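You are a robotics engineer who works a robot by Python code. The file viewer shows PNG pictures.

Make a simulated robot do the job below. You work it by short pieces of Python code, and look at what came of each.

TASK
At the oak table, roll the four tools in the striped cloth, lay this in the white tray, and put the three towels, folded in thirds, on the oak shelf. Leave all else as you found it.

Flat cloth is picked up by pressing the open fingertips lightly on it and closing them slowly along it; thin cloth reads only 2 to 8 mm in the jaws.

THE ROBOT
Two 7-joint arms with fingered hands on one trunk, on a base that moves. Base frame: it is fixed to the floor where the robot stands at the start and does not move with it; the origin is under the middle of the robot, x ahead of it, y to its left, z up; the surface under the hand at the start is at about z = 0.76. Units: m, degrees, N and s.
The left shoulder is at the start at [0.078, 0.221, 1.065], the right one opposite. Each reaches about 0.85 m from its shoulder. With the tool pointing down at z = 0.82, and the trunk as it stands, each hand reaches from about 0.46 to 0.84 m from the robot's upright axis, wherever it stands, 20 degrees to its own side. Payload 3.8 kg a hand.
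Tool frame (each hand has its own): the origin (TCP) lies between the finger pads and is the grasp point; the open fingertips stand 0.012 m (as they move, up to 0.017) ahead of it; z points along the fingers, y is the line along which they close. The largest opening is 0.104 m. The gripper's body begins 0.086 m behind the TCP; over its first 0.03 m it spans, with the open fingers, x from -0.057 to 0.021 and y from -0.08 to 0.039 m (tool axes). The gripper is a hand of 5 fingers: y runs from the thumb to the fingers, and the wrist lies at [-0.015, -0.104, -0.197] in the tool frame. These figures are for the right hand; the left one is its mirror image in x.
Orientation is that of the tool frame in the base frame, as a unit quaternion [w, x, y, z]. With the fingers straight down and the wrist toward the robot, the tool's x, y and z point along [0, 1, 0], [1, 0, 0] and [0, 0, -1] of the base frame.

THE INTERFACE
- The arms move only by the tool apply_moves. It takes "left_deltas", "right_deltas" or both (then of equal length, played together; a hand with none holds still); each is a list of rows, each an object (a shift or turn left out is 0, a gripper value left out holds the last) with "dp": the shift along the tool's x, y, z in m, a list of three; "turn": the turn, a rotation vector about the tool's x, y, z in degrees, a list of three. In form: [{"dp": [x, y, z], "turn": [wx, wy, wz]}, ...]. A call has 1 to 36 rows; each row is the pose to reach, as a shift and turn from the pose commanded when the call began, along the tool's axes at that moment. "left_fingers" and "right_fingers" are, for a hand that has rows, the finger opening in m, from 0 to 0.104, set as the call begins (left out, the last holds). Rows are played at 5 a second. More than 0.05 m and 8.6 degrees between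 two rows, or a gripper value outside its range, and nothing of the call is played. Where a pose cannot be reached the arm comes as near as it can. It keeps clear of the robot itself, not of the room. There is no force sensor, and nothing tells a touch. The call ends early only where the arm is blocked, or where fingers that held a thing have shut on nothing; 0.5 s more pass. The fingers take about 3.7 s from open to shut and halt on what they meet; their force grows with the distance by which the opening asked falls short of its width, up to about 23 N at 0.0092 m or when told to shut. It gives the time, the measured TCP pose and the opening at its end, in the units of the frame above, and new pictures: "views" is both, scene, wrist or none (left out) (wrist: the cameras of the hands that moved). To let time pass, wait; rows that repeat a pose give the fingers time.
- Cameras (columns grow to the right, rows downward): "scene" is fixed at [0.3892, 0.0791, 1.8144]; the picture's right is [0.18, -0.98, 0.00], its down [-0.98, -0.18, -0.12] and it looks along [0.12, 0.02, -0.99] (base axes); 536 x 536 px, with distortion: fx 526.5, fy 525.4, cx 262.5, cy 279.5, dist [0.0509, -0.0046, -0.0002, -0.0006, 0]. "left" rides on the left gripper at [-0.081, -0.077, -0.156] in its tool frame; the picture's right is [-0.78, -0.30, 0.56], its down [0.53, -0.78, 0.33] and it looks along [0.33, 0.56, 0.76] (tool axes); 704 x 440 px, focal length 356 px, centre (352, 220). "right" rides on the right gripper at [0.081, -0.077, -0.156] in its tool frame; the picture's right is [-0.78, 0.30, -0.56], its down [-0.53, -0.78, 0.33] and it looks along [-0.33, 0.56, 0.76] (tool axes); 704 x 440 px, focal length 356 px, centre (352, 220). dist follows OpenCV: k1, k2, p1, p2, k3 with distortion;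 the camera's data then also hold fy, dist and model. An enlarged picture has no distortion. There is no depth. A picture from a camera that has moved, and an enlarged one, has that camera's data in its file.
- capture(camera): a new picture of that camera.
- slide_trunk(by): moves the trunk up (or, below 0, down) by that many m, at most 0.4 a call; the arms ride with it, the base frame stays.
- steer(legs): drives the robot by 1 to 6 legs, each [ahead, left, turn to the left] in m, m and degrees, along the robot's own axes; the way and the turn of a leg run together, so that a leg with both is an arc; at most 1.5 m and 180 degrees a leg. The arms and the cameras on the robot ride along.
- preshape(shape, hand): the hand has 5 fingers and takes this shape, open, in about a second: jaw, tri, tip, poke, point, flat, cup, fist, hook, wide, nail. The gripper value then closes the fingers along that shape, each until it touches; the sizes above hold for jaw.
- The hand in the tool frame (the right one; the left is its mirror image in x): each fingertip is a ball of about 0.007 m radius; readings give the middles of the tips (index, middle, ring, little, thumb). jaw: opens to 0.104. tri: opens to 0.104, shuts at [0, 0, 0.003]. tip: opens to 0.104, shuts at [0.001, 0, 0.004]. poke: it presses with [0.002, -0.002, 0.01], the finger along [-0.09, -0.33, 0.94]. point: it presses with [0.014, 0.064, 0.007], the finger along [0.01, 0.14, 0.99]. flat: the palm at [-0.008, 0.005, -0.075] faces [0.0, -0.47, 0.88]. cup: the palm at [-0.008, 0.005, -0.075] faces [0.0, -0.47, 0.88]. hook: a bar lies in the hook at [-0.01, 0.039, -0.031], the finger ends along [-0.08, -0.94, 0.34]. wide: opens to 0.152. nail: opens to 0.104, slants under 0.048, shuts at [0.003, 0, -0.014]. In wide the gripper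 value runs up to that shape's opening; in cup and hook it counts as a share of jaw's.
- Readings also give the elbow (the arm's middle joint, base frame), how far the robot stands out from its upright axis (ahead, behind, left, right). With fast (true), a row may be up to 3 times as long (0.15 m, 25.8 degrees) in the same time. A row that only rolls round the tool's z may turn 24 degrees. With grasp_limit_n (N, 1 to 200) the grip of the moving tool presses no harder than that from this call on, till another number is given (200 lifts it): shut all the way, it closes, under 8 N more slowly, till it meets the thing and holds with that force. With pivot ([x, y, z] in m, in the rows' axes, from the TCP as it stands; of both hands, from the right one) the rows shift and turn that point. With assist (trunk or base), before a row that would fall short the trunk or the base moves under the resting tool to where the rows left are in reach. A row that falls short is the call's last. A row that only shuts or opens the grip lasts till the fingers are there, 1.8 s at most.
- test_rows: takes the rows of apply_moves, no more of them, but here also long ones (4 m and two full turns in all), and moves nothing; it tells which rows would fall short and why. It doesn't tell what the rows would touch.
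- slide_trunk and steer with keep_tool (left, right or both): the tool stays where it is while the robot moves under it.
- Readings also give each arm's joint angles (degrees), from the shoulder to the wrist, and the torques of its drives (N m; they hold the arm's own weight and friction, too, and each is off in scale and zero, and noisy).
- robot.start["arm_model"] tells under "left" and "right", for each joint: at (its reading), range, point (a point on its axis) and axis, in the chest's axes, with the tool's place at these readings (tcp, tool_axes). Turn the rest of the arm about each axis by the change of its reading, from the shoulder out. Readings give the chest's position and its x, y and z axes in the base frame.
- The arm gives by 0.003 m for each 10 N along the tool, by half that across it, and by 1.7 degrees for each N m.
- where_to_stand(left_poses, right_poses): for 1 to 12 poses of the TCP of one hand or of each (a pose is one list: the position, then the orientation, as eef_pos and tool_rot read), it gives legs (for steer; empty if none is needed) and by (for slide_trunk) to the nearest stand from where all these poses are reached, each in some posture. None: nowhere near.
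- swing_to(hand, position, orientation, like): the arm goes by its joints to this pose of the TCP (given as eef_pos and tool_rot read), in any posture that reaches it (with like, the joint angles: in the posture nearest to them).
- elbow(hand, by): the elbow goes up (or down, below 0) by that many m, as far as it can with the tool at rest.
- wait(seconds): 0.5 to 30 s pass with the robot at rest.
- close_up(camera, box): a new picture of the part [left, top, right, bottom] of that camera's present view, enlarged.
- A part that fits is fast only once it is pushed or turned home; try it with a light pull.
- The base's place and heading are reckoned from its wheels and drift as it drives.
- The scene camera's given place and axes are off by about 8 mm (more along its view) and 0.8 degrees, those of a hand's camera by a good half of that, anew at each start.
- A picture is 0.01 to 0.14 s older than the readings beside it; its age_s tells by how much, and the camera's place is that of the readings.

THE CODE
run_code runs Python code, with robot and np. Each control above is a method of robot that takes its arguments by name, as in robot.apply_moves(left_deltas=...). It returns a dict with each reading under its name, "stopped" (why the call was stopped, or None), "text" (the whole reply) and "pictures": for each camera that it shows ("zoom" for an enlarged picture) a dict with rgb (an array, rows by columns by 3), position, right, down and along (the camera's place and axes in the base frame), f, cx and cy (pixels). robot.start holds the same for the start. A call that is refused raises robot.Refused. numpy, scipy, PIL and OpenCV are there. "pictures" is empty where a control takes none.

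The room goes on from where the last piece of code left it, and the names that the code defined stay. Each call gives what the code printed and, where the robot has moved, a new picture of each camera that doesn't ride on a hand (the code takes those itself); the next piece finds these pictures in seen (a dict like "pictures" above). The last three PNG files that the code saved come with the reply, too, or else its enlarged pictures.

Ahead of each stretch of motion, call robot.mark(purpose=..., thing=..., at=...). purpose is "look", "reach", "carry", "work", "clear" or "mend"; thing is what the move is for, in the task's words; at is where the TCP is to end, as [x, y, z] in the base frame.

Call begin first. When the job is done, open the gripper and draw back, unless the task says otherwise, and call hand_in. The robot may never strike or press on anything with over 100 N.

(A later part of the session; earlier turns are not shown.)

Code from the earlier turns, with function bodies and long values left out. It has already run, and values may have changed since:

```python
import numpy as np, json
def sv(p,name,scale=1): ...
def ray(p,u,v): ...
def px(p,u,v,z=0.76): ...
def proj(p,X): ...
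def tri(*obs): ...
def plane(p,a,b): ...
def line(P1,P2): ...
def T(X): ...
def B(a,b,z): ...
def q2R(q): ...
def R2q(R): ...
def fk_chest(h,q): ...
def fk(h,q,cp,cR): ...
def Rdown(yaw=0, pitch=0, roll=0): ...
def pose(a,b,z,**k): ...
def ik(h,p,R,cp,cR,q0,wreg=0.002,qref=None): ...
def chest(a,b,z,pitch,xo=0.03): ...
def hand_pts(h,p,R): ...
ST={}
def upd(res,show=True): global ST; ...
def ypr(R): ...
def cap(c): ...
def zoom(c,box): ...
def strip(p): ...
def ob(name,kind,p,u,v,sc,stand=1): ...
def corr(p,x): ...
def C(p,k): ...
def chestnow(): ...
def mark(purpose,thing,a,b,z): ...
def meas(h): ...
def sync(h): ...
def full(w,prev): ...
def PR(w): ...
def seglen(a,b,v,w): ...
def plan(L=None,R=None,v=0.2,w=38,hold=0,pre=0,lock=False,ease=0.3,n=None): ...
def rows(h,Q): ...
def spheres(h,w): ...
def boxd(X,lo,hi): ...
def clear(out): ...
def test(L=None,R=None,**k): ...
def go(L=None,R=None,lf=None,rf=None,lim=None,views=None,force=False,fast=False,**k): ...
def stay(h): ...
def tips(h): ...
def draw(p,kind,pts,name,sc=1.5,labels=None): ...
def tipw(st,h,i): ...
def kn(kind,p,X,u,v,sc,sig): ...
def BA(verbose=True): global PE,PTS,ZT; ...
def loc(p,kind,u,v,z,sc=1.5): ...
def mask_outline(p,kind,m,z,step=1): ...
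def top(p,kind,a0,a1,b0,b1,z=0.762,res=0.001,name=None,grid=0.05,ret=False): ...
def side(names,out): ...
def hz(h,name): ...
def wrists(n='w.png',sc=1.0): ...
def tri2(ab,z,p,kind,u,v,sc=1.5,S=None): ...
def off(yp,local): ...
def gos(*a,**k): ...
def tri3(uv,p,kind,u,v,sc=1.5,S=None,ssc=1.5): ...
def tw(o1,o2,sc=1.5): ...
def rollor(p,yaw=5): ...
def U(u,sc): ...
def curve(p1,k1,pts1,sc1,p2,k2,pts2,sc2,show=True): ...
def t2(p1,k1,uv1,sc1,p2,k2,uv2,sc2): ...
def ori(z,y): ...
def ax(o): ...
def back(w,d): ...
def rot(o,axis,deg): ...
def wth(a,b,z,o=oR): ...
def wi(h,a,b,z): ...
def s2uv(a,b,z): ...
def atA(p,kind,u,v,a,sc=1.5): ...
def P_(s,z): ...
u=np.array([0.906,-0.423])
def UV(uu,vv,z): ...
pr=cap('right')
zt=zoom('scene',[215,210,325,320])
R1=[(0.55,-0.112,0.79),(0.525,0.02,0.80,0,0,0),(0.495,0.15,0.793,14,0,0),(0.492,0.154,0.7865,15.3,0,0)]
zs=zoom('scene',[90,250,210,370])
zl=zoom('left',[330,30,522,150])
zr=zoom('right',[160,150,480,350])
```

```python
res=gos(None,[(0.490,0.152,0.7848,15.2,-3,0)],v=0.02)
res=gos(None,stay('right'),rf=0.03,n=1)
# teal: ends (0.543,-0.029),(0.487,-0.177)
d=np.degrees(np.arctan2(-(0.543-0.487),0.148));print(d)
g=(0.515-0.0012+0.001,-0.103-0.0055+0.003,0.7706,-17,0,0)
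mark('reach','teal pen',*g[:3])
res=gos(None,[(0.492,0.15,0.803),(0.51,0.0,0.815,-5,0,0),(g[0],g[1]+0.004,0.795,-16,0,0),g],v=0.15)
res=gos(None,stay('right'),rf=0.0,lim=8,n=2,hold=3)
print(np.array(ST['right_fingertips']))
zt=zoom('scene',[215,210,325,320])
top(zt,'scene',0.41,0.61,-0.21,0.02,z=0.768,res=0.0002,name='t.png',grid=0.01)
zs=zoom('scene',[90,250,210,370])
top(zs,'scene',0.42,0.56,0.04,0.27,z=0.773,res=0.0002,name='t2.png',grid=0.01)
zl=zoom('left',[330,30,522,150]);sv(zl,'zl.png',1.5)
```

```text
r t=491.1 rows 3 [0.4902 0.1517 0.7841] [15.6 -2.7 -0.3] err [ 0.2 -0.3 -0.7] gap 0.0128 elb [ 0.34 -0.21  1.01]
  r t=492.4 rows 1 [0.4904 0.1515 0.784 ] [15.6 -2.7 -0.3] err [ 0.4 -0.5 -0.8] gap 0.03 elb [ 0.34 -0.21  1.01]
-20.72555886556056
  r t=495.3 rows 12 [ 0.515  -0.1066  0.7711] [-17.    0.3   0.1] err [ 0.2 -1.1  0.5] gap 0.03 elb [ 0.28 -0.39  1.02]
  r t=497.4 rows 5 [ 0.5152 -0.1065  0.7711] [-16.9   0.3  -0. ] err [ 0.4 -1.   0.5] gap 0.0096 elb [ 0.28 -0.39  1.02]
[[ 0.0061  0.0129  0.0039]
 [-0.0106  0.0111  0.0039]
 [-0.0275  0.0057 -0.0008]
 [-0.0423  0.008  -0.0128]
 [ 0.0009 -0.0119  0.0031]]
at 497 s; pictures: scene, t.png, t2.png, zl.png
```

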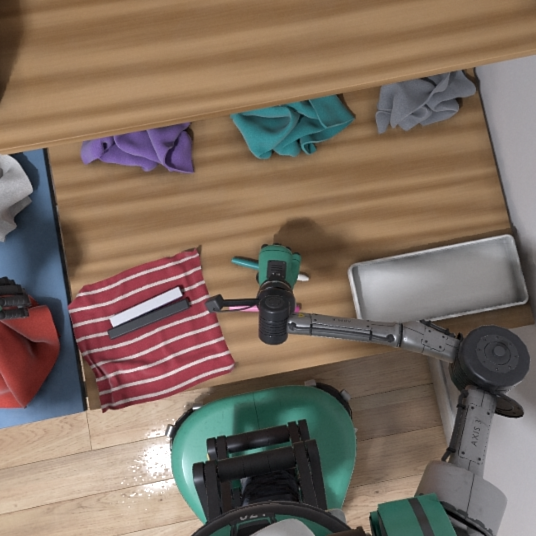

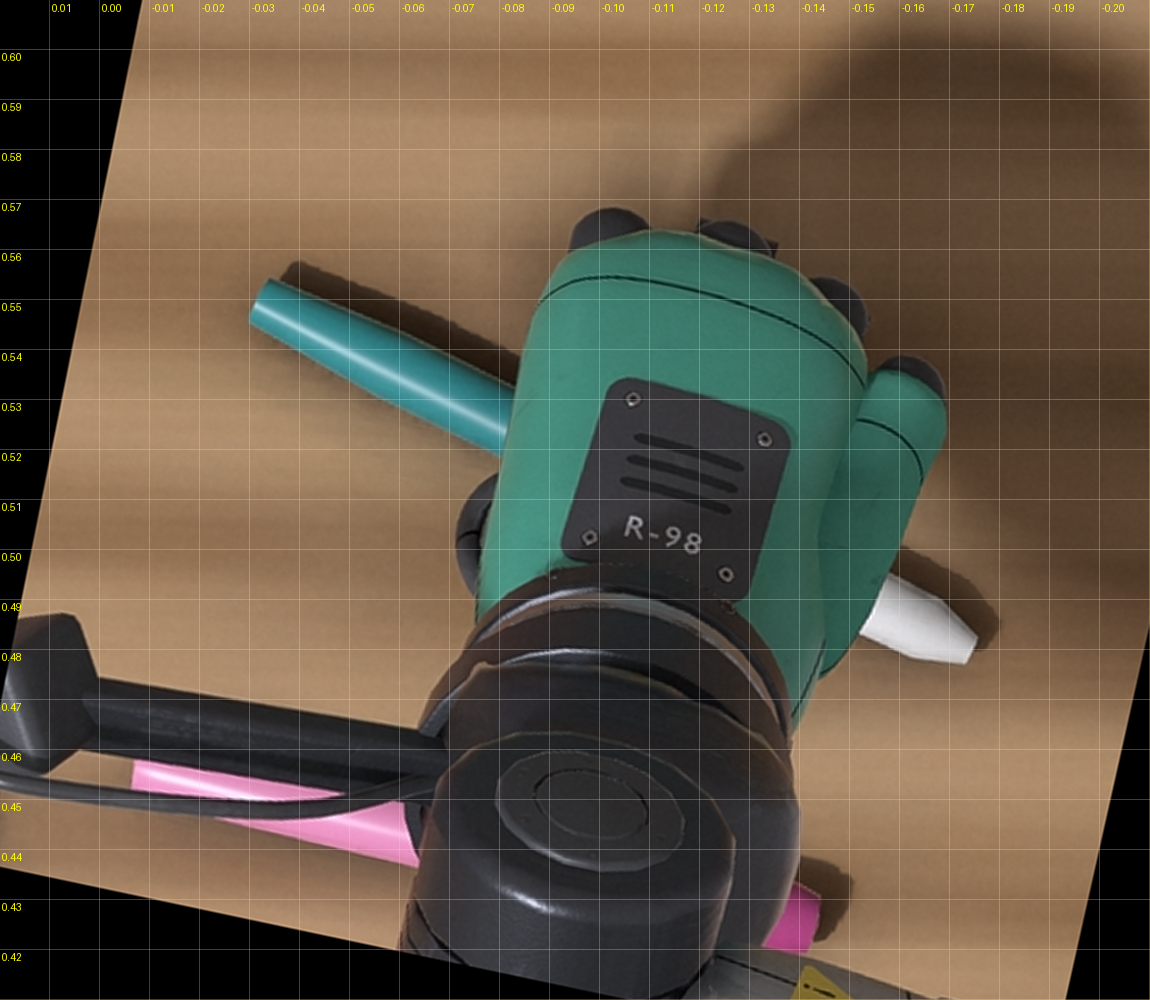

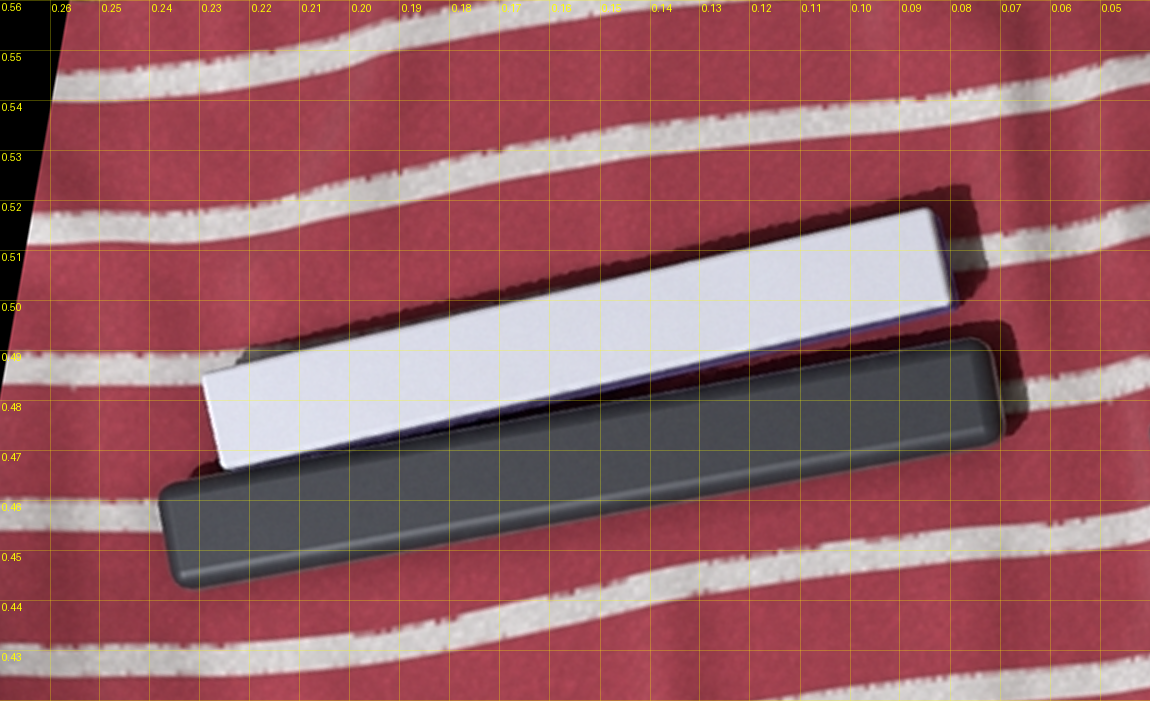

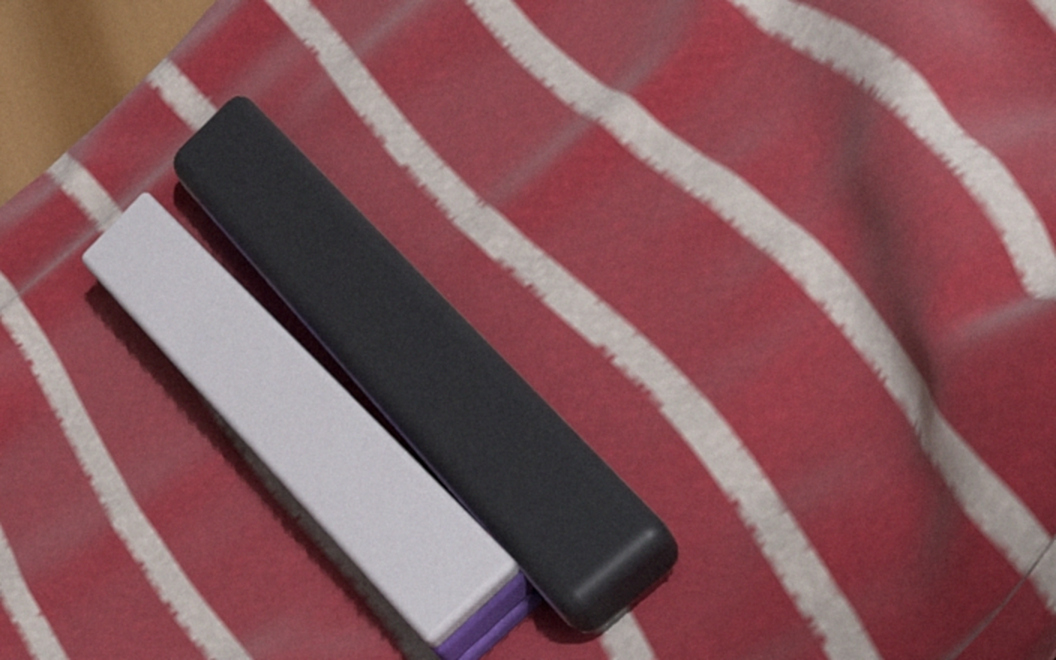

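```python
mark('carry','teal pen',0.4795,0.1495,0.7845)
res=gos(None,[(0.514,-0.10,0.793),(0.50,0.02,0.81,3,0,0),(0.481,0.143,0.80,19,0,0),(0.4795,0.1495,0.787,20.1,0,0)],v=0.14)
zs=zoom('scene',[90,250,210,370])
top(zs,'scene',0.42,0.56,0.04,0.27,z=0.781,res=0.0002,name='t2.png',grid=0.01)
zl=zoom('left',[330,30,522,170]);sv(zl,'zl.png',1.5)
print(np.array(ST['right_fingertips']))
```

```text
r t=500.4 rows 12 [0.4798 0.1491 0.7862] [20.4  0.  -0.1] err [ 0.3 -0.4 -0.8] gap 0.0084 elb [ 0.34 -0.23  1.01]
[[ 0.0061  0.0129  0.0039]
 [-0.0106  0.0111  0.0039]
 [-0.0275  0.0057 -0.0008]
 [-0.0423  0.008  -0.0128]
 [ 0.0009 -0.0119  0.0031]]
at 500 s; pictures: scene, t2.png, zl.png
```

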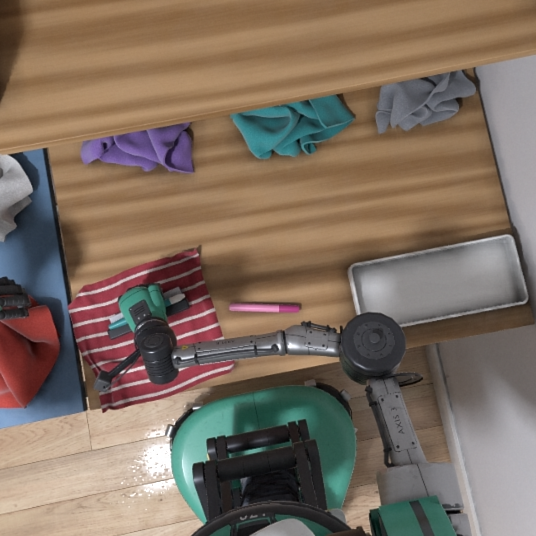

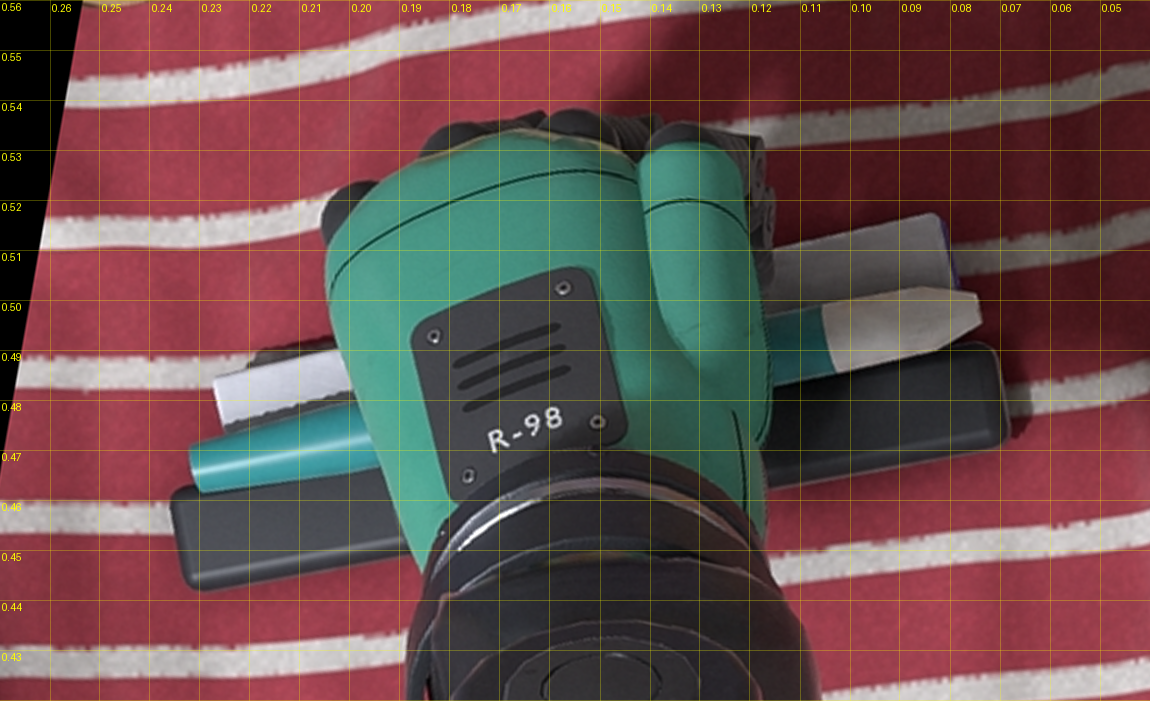

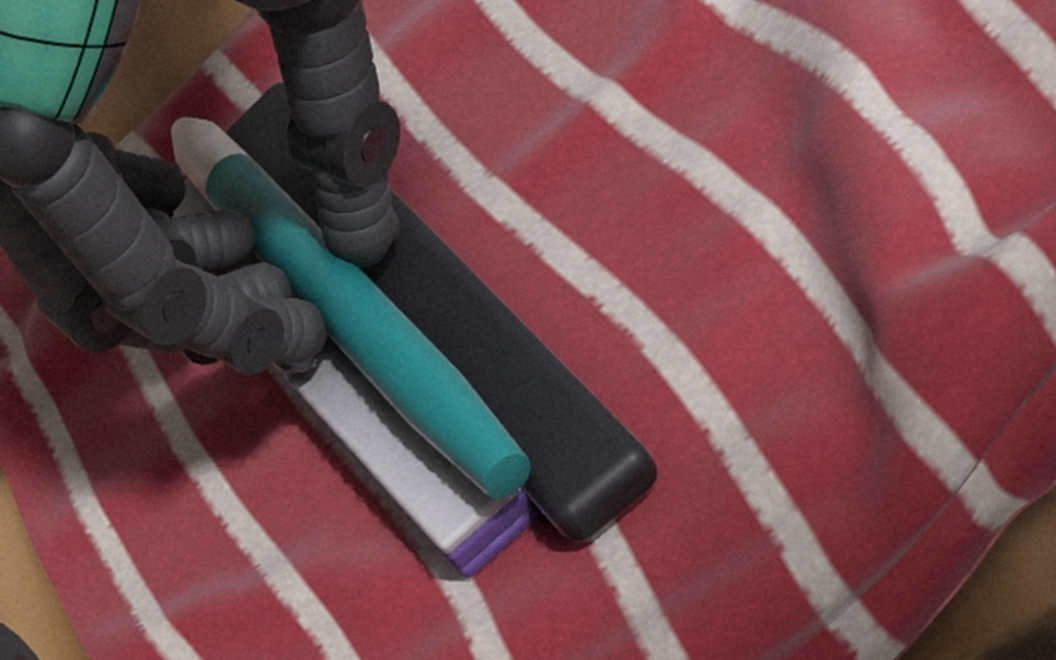

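```python
res=gos(None,[(0.4795,0.1495,0.7852)],v=0.02)
res=gos(None,stay('right'),rf=0.028,n=1)
g=(0.4415-0.0012+0.0005,-0.0755-0.0055+0.003,0.7712,-9,0,0)
mark('reach','pink pen',*g[:3])
res=gos(None,[(0.48,0.148,0.806),(0.455,0.02,0.815,2,0,0),(g[0],g[1]+0.004,0.795,-8,0,0),g],v=0.15,rf=0.03)
res=gos(None,stay('right'),rf=0.0,lim=8,n=2,hold=3)
print(np.array(ST['right_fingertips']))
zt=zoom('scene',[210,240,320,350])
top(zt,'scene',0.39,0.52,-0.19,0.03,z=0.768,res=0.0002,name='t.png',grid=0.01)
zs=zoom('scene',[90,250,210,370])
top(zs,'scene',0.42,0.56,0.04,0.27,z=0.778,res=0.0002,name='t2.png',grid=0.01)
zl=zoom('left',[330,30,522,170]);sv(zl,'zl.png',1.5)
```

```text
r t=501.0 rows 2 [0.4796 0.1493 0.7851] [20.3  0.2 -0.1] err [ 0.1 -0.2 -0.1] gap 0.0084 elb [ 0.34 -0.23  1.01]
  r t=502.5 rows 1 [0.4794 0.1492 0.7846] [20.3  0.2 -0.1] err [-0.1 -0.3 -0.6] gap 0.0264 elb [ 0.34 -0.23  1.01]
  r t=505.3 rows 11 [ 0.4412 -0.0794  0.7709] [-8.9  0.1  0.1] err [ 0.4 -1.4 -0.3] gap 0.028 elb [ 0.27 -0.4   1.01]
  r t=507.2 rows 5 [ 0.4413 -0.0792  0.7711] [-8.9  0.1  0.1] err [ 0.5 -1.2 -0.1] gap 0.0096 elb [ 0.27 -0.4   1.01]
[[ 0.0056  0.0147  0.0033]
 [-0.0107  0.0109  0.0045]
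 [-0.0273  0.0082 -0.0007]
 [-0.0426  0.0091 -0.0113]
 [-0.0001 -0.0131  0.0026]]
at 507 s; pictures: scene, t.png, t2.png, zl.png
```

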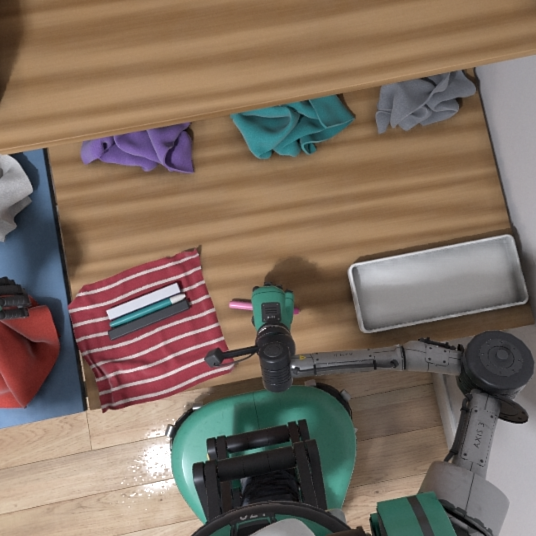

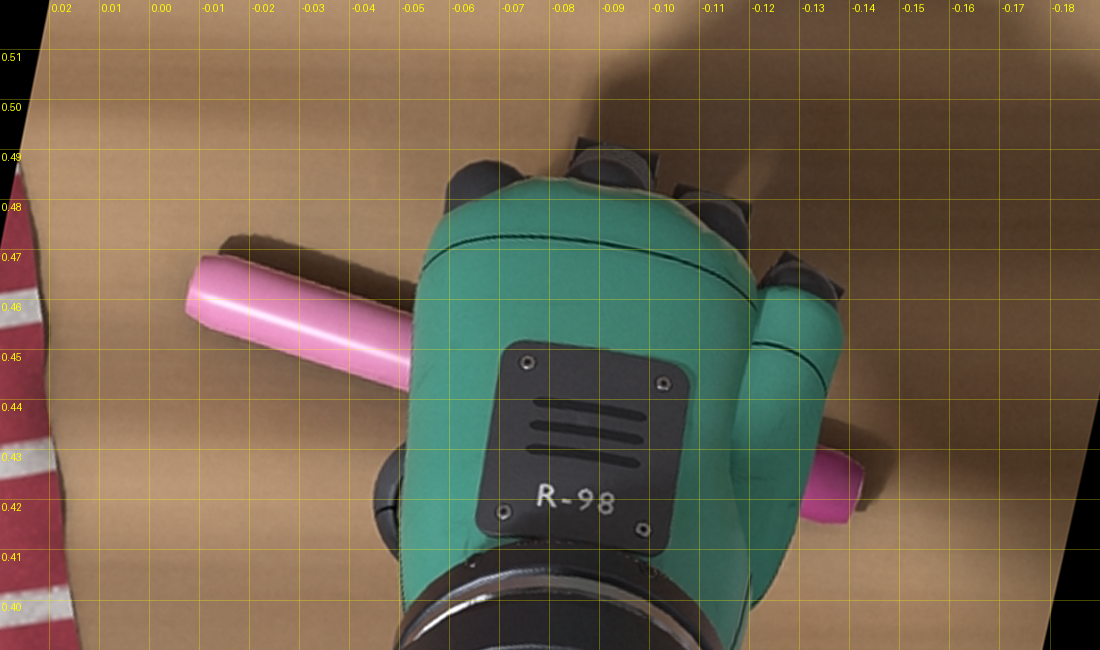

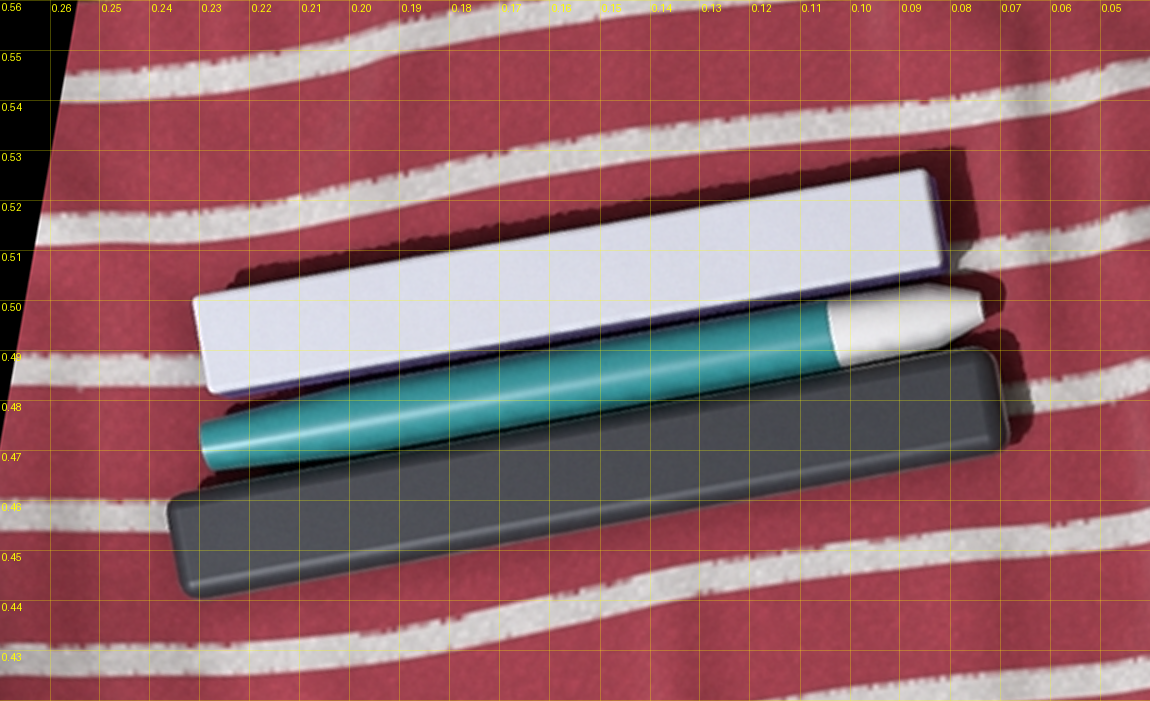

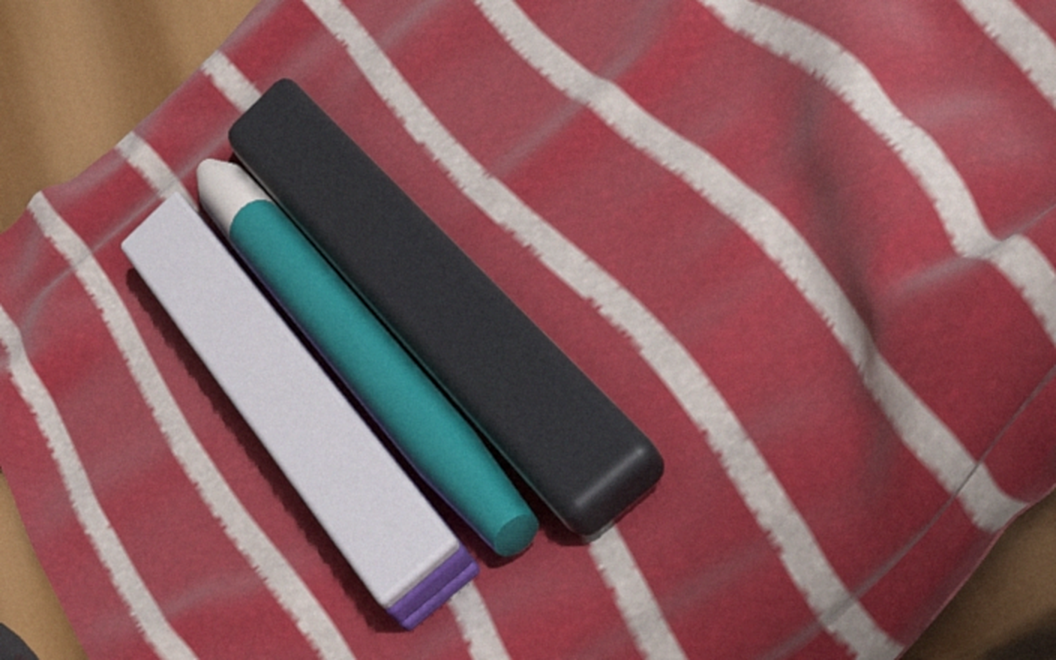

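```python
u=np.array([0.984,0.179]);v_=np.array([-0.179,0.984])
res=gos(None,stay('right'),rf=0.03,n=1)
mark('mend','purple bar',*UV(0.54,0.066,0.782))
res=gos(None,[(0.442,-0.076,0.795),(0.46,0.04,0.815,3,0,0),UV(0.4965,0.063,0.80)+(10.3,-4,0),UV(0.4965,0.066,0.783)+(10.3,-4,0)],v=0.14)
print(tips('right')[:,:2]@u,tips('right')[:,2])
res=gos(None,[UV(0.4965,0.066,0.7822),UV(0.541,0.066,0.7822)],v=0.04)
print(tips('right')[:,:2]@u,tips('right')[:,2])
zs=zoom('scene',[90,240,220,370])
top(zs,'scene',0.42,0.60,0.04,0.27,z=0.772,res=0.0002,name='t2.png',grid=0.01)
zl=zoom('left',[300,30,522,190]);sv(zl,'zl.png',1.5)
```

```text
r t=508.6 rows 1 [ 0.4413 -0.0793  0.7712] [-8.9  0.1  0.1] err [ 0.5 -1.3  0. ] gap 0.0284 elb [ 0.27 -0.4   1.01]
  r t=511.4 rows 12 [0.477  0.153  0.7845] [10.5 -3.7 -0.2] err [ 0.3 -0.9  1.5] gap 0.0288 elb [ 0.33 -0.2   1.01]
[0.5171 0.5191 0.5184 0.5232 0.474 ] [0.7791 0.7794 0.7837 0.7944 0.7831]
  r t=513.6 rows 8 [0.5213 0.1612 0.7818] [10.6 -3.9 -0.3] err [ 0.7 -0.6 -0.4] gap 0.0296 elb [ 0.33 -0.18  1.01]
[0.5638 0.5641 0.5635 0.5683 0.5184] [0.7761 0.7766 0.781  0.7917 0.7807]
at 514 s; pictures: scene, t2.png, zl.png
```

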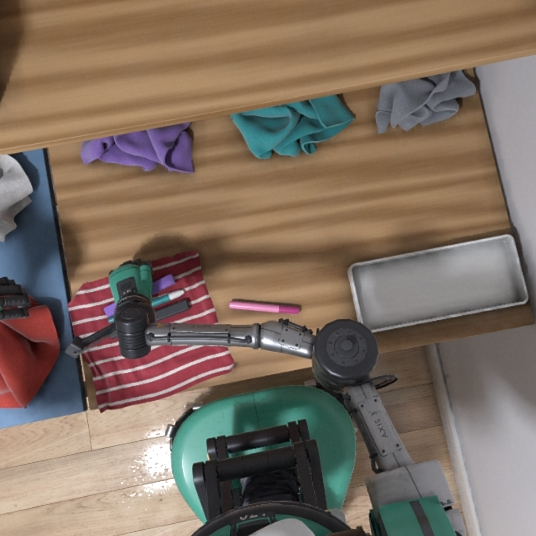

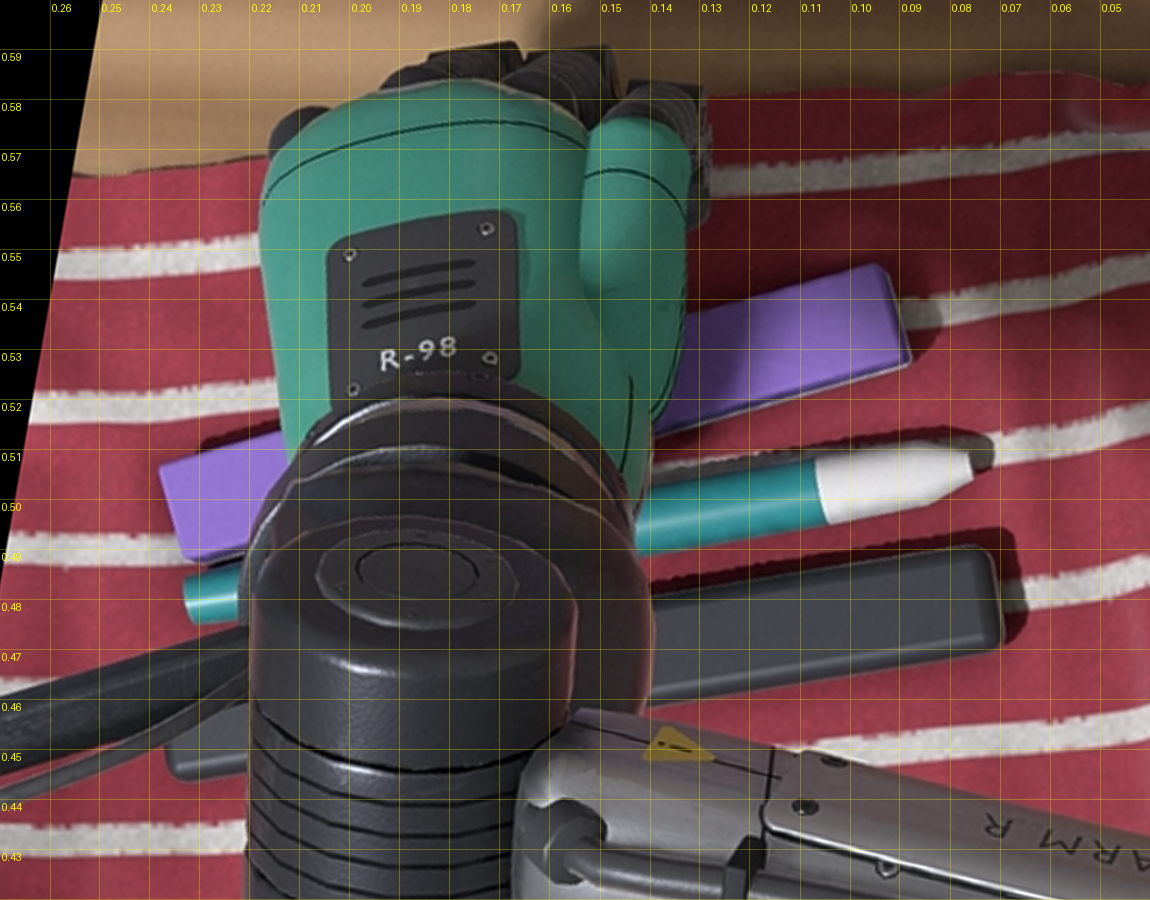

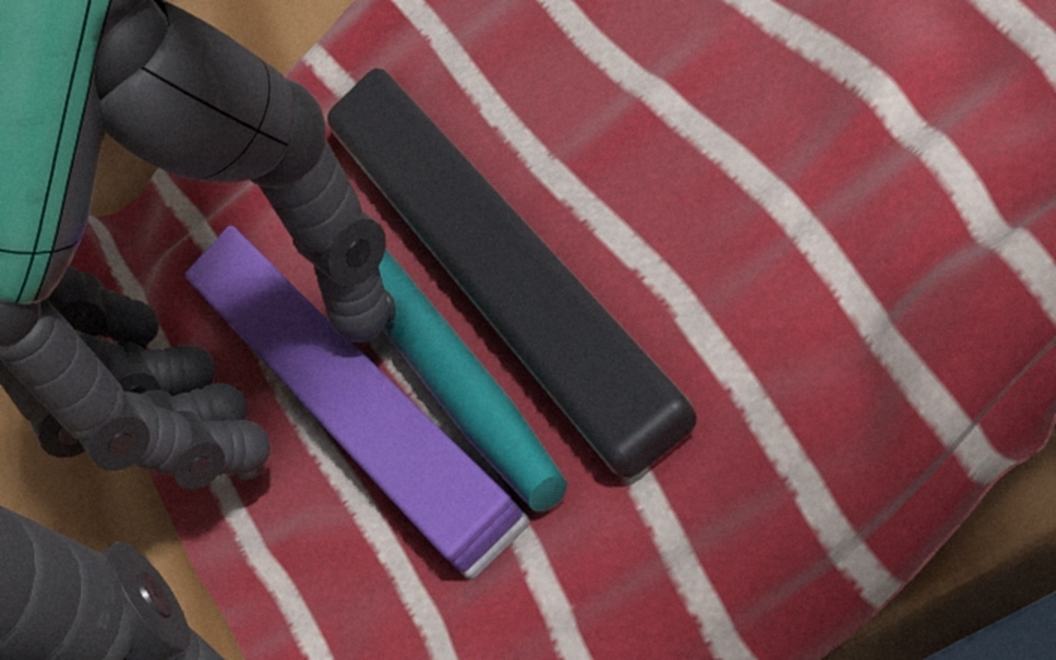

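```python
res=gos(None,[UV(0.5425,0.065,0.7805)+(10.3,2,0),UV(0.549,0.065,0.779),UV(0.560,0.065,0.776),UV(0.574,0.065,0.776)],v=0.03)
print(tips('right')[:,:2]@u,tips('right')[:,2])
mark('reach','teal pen',*UV(0.52,0.063,0.7725))
res=gos(None,[UV(0.566,0.065,0.79),UV(0.53,0.064,0.792),UV(0.5205,0.063,0.785)+(14,1,0)],v=0.06,rf=0.026)
print(tips('right')[:,:2]@u,tips('right')[:,2])
zs=zoom('scene',[90,240,220,370])
top(zs,'scene',0.42,0.60,0.04,0.27,z=0.772,res=0.0002,name='t2.png',grid=0.01)
zl=zoom('left',[300,30,522,190]);sv(zl,'zl.png',1.5)
```

```text
r t=515.5 rows 8 [0.5538 0.1664 0.7754] [10.5  2.3 -0.2] err [ 0.6 -0.3 -0.6] gap 0.0296 elb [ 0.33 -0.17  1.01]
[0.5972 0.5975 0.5963 0.5999 0.5522] [0.7721 0.7726 0.7768 0.7879 0.7719]
  r t=517.1 rows 7 [0.5005 0.1551 0.7844] [14.   1.2 -0.3] err [-0.4 -0.  -0.6] gap 0.0256 elb [ 0.34 -0.21  1.01]
[0.5399 0.5421 0.5421 0.5453 0.4992] [0.7803 0.781  0.785  0.7976 0.7805]
at 517 s; pictures: scene, t2.png, zl.png
```

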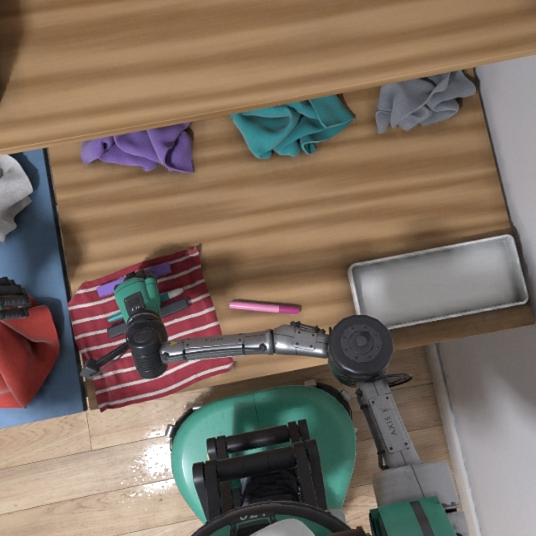

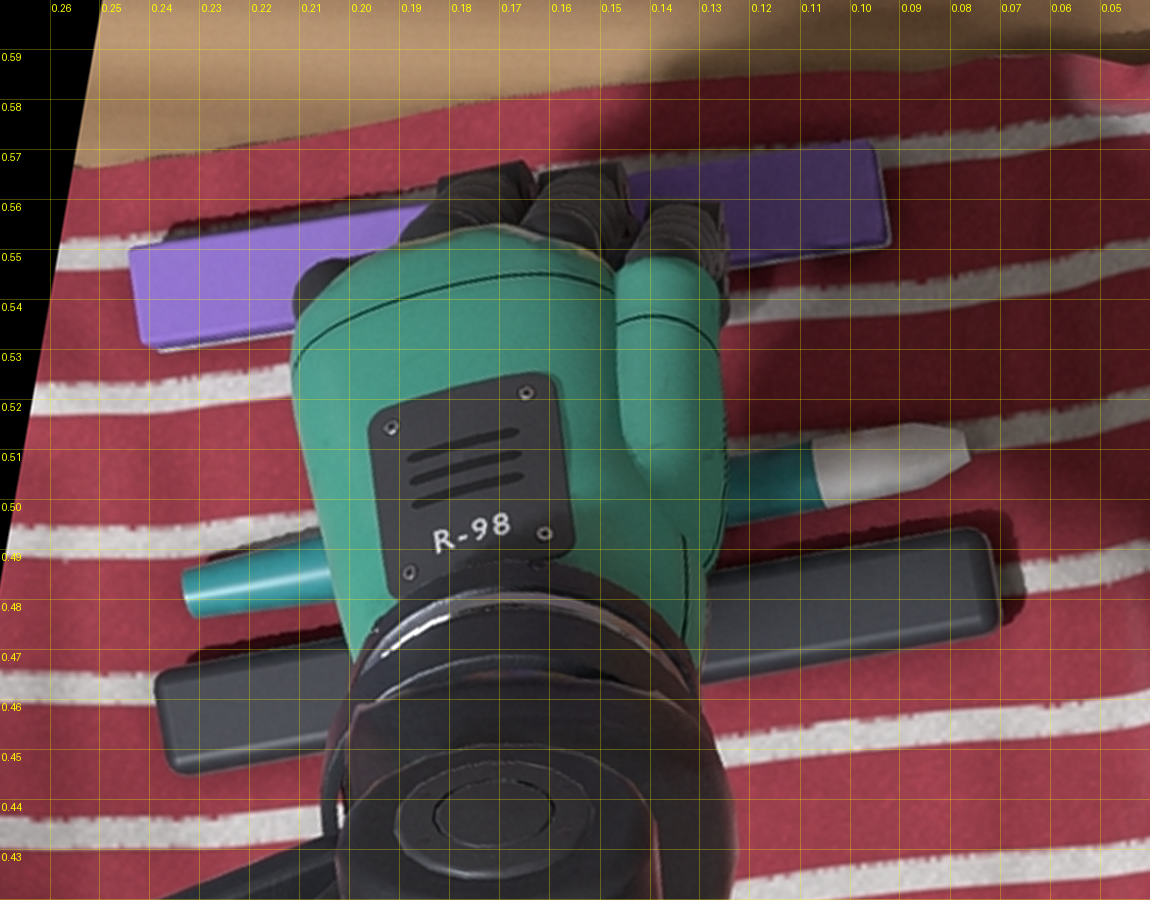

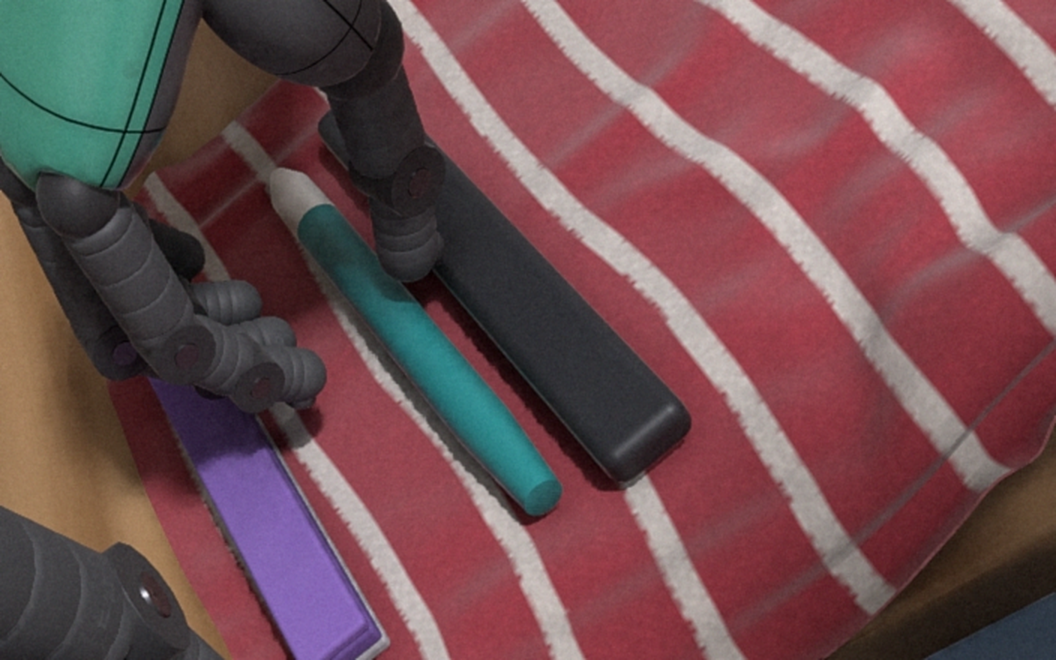

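```python
res=gos(None,[UV(0.5235,0.063,0.7815),UV(0.527,0.063,0.7785),UV(0.5255,0.063,0.7755),UV(0.525,0.063,0.7722)+(16,0.5,0)],v=0.015,rf=0.022)
print(tips('right')[:,:2]@u,tips('right')[:,2])
if meas('right')[2]<0.774:
    res=gos(None,stay('right'),rf=0.0,lim=8,n=2,hold=2)
    print(np.array(ST['right_fingertips']))
zs=zoom('scene',[90,240,220,370])
top(zs,'scene',0.42,0.60,0.04,0.27,z=0.77,res=0.0002,name='t2.png',grid=0.01)
zl=zoom('left',[300,30,522,190]);sv(zl,'zl.png',1.5)
```

```text
r t=518.9 rows 7 [0.505 0.156 0.772] [16.1  0.7 -0.2] err [-0.3  0.1 -0.2] gap 0.0232 elb [ 0.33 -0.21  1.01]
[0.5416 0.5437 0.5469 0.55   0.5063] [0.7685 0.7688 0.7726 0.784  0.769 ]
  r t=520.7 rows 4 [0.5051 0.1557 0.7718] [16.1  0.7 -0.2] err [-0.2 -0.3 -0.4] gap 0.0108 elb [ 0.33 -0.21  1.01]
[[ 0.0053  0.0125  0.0039]
 [-0.0112  0.0101  0.004 ]
 [-0.0288  0.0061  0.0001]
 [-0.043   0.0079 -0.0121]
 [ 0.0008 -0.0136  0.002 ]]
at 521 s; pictures: scene, t2.png, zl.png
```

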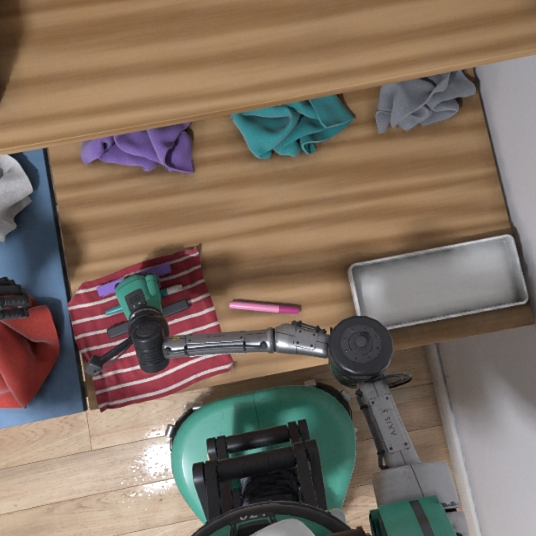

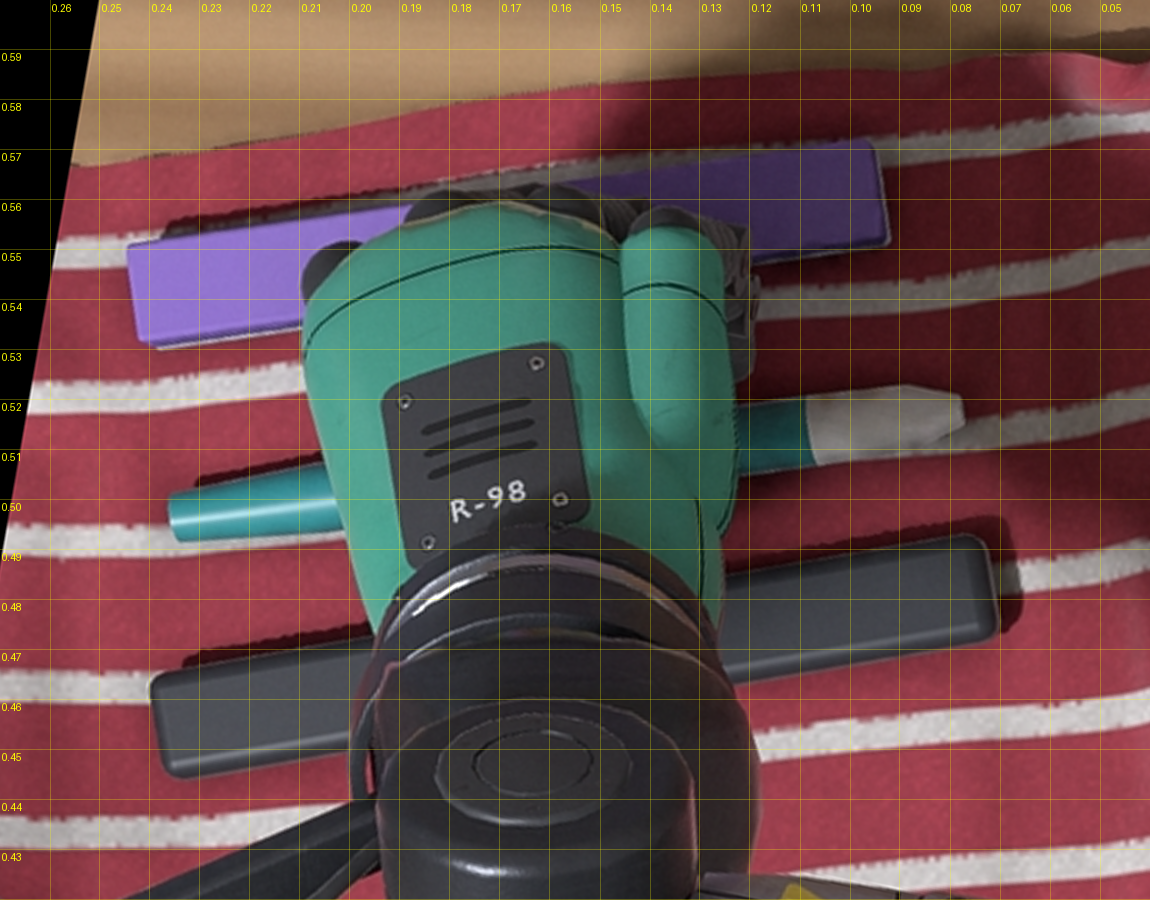

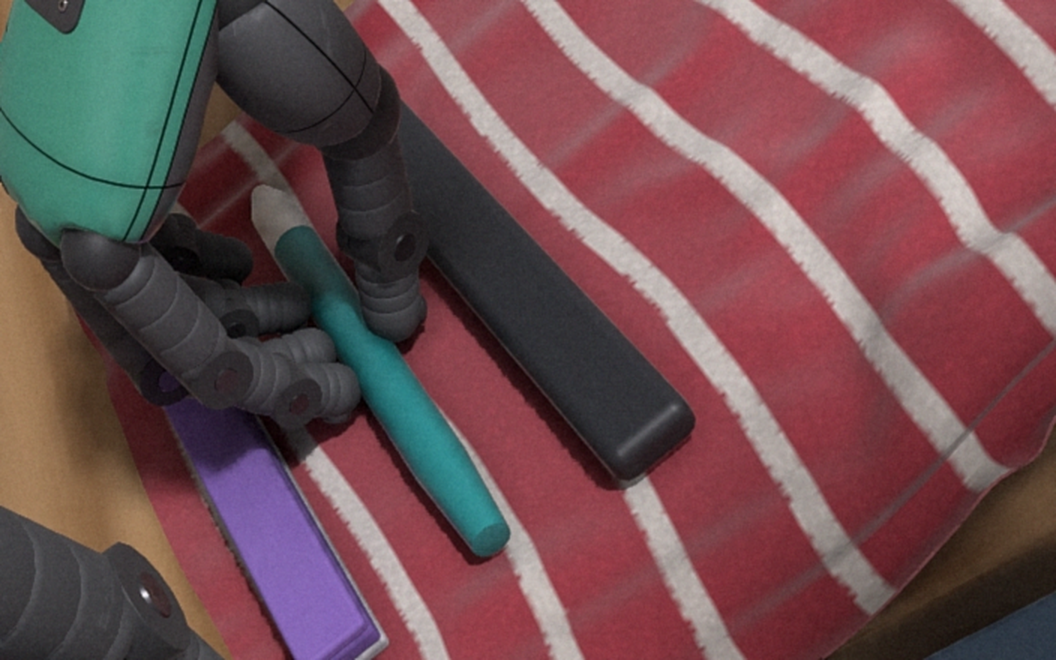

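```python
mark('mend','purple bar',*UV(0.543,0.0645,0.773))
res=gos(None,[UV(0.528,0.063,0.79),UV(0.56,0.064,0.795),UV(0.60,0.0645,0.79),UV(0.604,0.0645,0.7728)+(16,0,0)],v=0.08)
res=gos(None,[UV(0.547,0.0635,0.7728)],v=0.04)
print(tips('right')[:,:2]@u,tips('right')[:,2])
zs=zoom('scene',[90,240,220,370])
top(zs,'scene',0.42,0.60,0.04,0.27,z=0.772,res=0.0002,name='t2.png',grid=0.01)
zl=zoom('left',[300,30,522,190]);sv(zl,'zl.png',1.5)
```

```text
r t=523.0 rows 9 [0.5831 0.1711 0.7728] [16.1  0.4 -0.1] err [ 0.3 -0.5  0. ] gap 0.01 elb [ 0.33 -0.16  1.02]
  r t=525.1 rows 9 [0.5276 0.1594 0.7722] [16.1  0.4 -0.2] err [ 0.8 -1.  -0.6] gap 0.0104 elb [ 0.33 -0.2   1.01]
[0.5597 0.5589 0.5556 0.5598 0.5355] [0.7684 0.7683 0.7727 0.7845 0.7702]
at 525 s; pictures: scene, t2.png, zl.png
```

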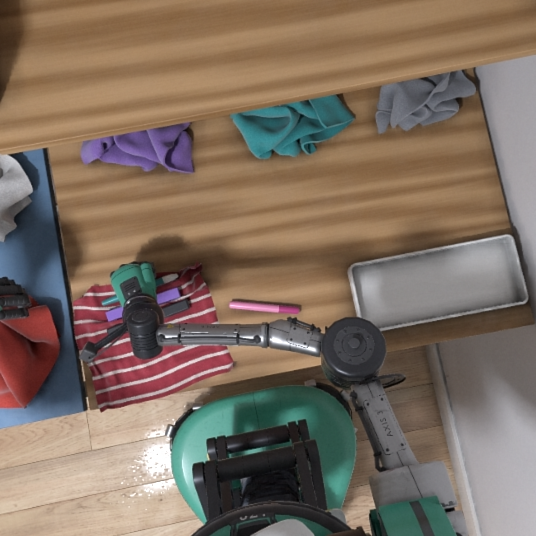

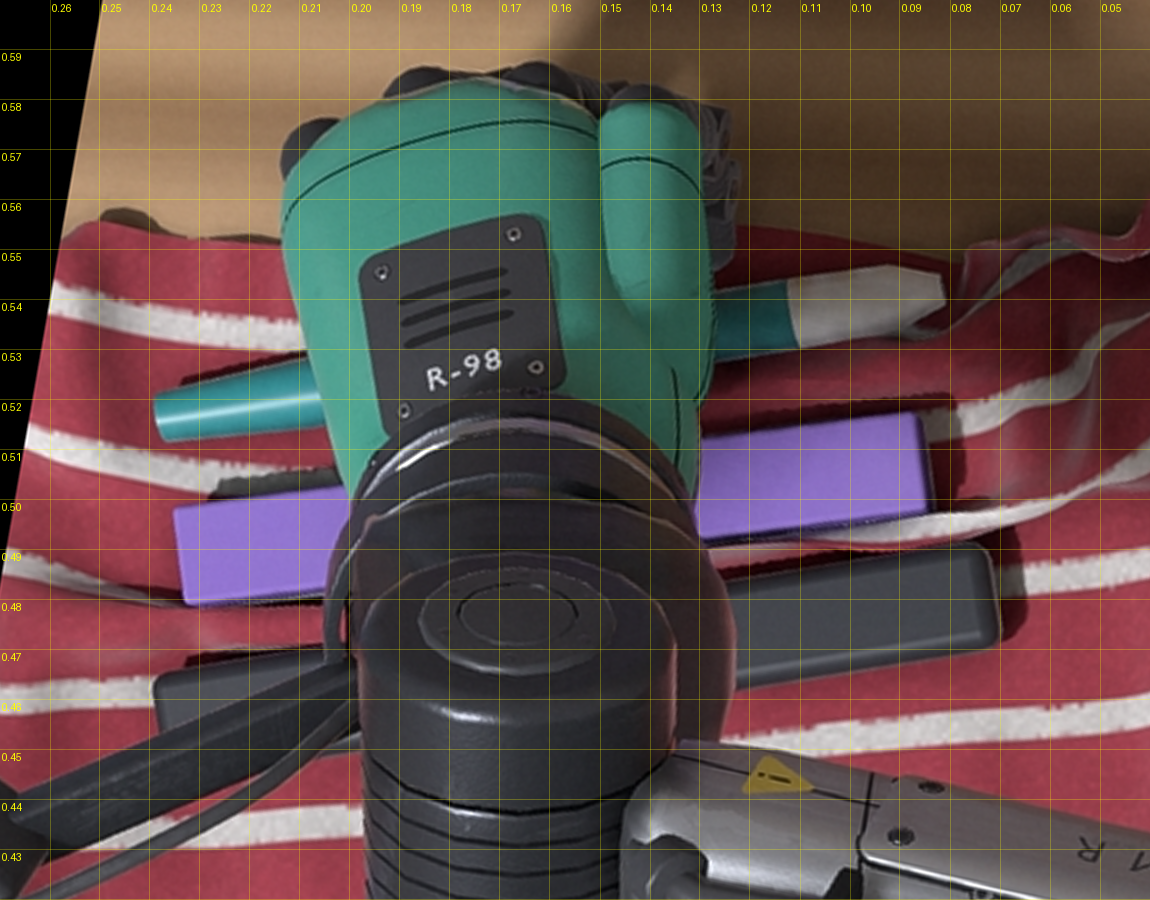

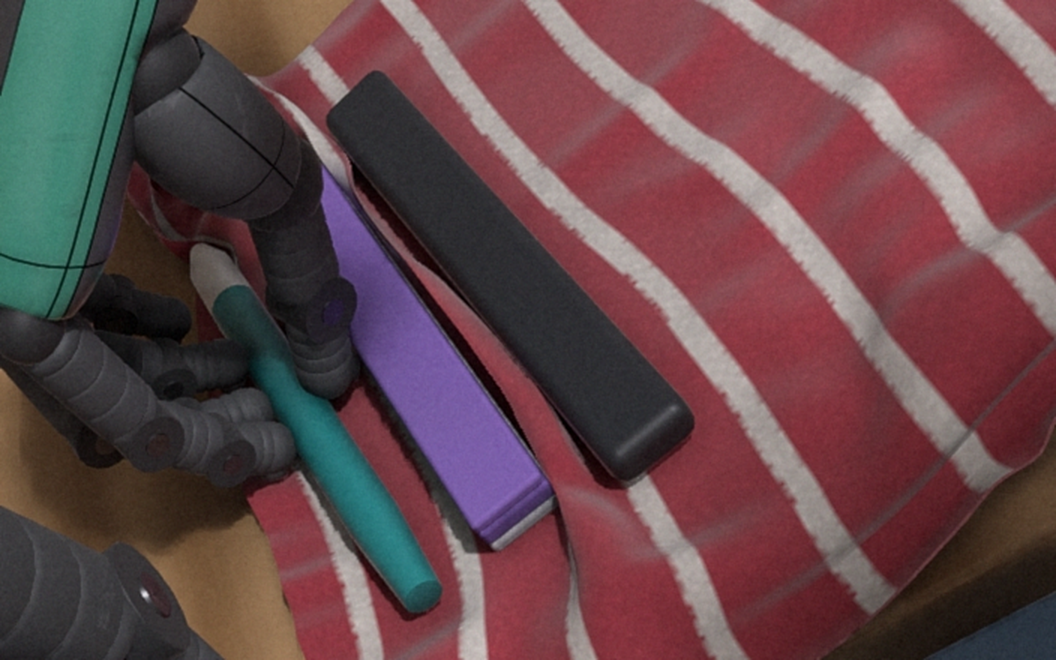

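```python
mark('mend','striped cloth',*UV(0.564,0.0635,0.77))
res=gos(None,[UV(0.547,0.0635,0.7712)+(12,-5,0)],v=0.02,w=15)
res=gos(None,[UV(0.564,0.0635,0.7705)+(10,-5,0)],rf=0.044,n=7,ease=0,hold=1)
print(tips('right')[:,:2]@u,tips('right')[:,2])
zs=zoom('scene',[70,230,220,380])
top(zs,'scene',0.42,0.62,0.01,0.29,z=0.768,res=0.00025,name='t2.png',grid=0.01)
zl=zoom('left',[280,30,522,190]);sv(zl,'zl.png',1.5)
```

```text
r t=526.4 rows 4 [0.5269 0.1603 0.7718] [12.1 -4.8  0. ] err [ 0.  -0.1  0.6] gap 0.01 elb [ 0.33 -0.18  1.01]
  r t=528.3 rows 8 [0.5444 0.1632 0.7702] [10.1 -5.  -0. ] err [ 0.7 -0.2 -0.3] gap 0.0432 elb [ 0.33 -0.17  1.01]
[0.5937 0.5931 0.5944 0.5976 0.5351] [0.764  0.7641 0.7679 0.7806 0.769 ]
at 528 s; pictures: scene, t2.png, zl.png
```

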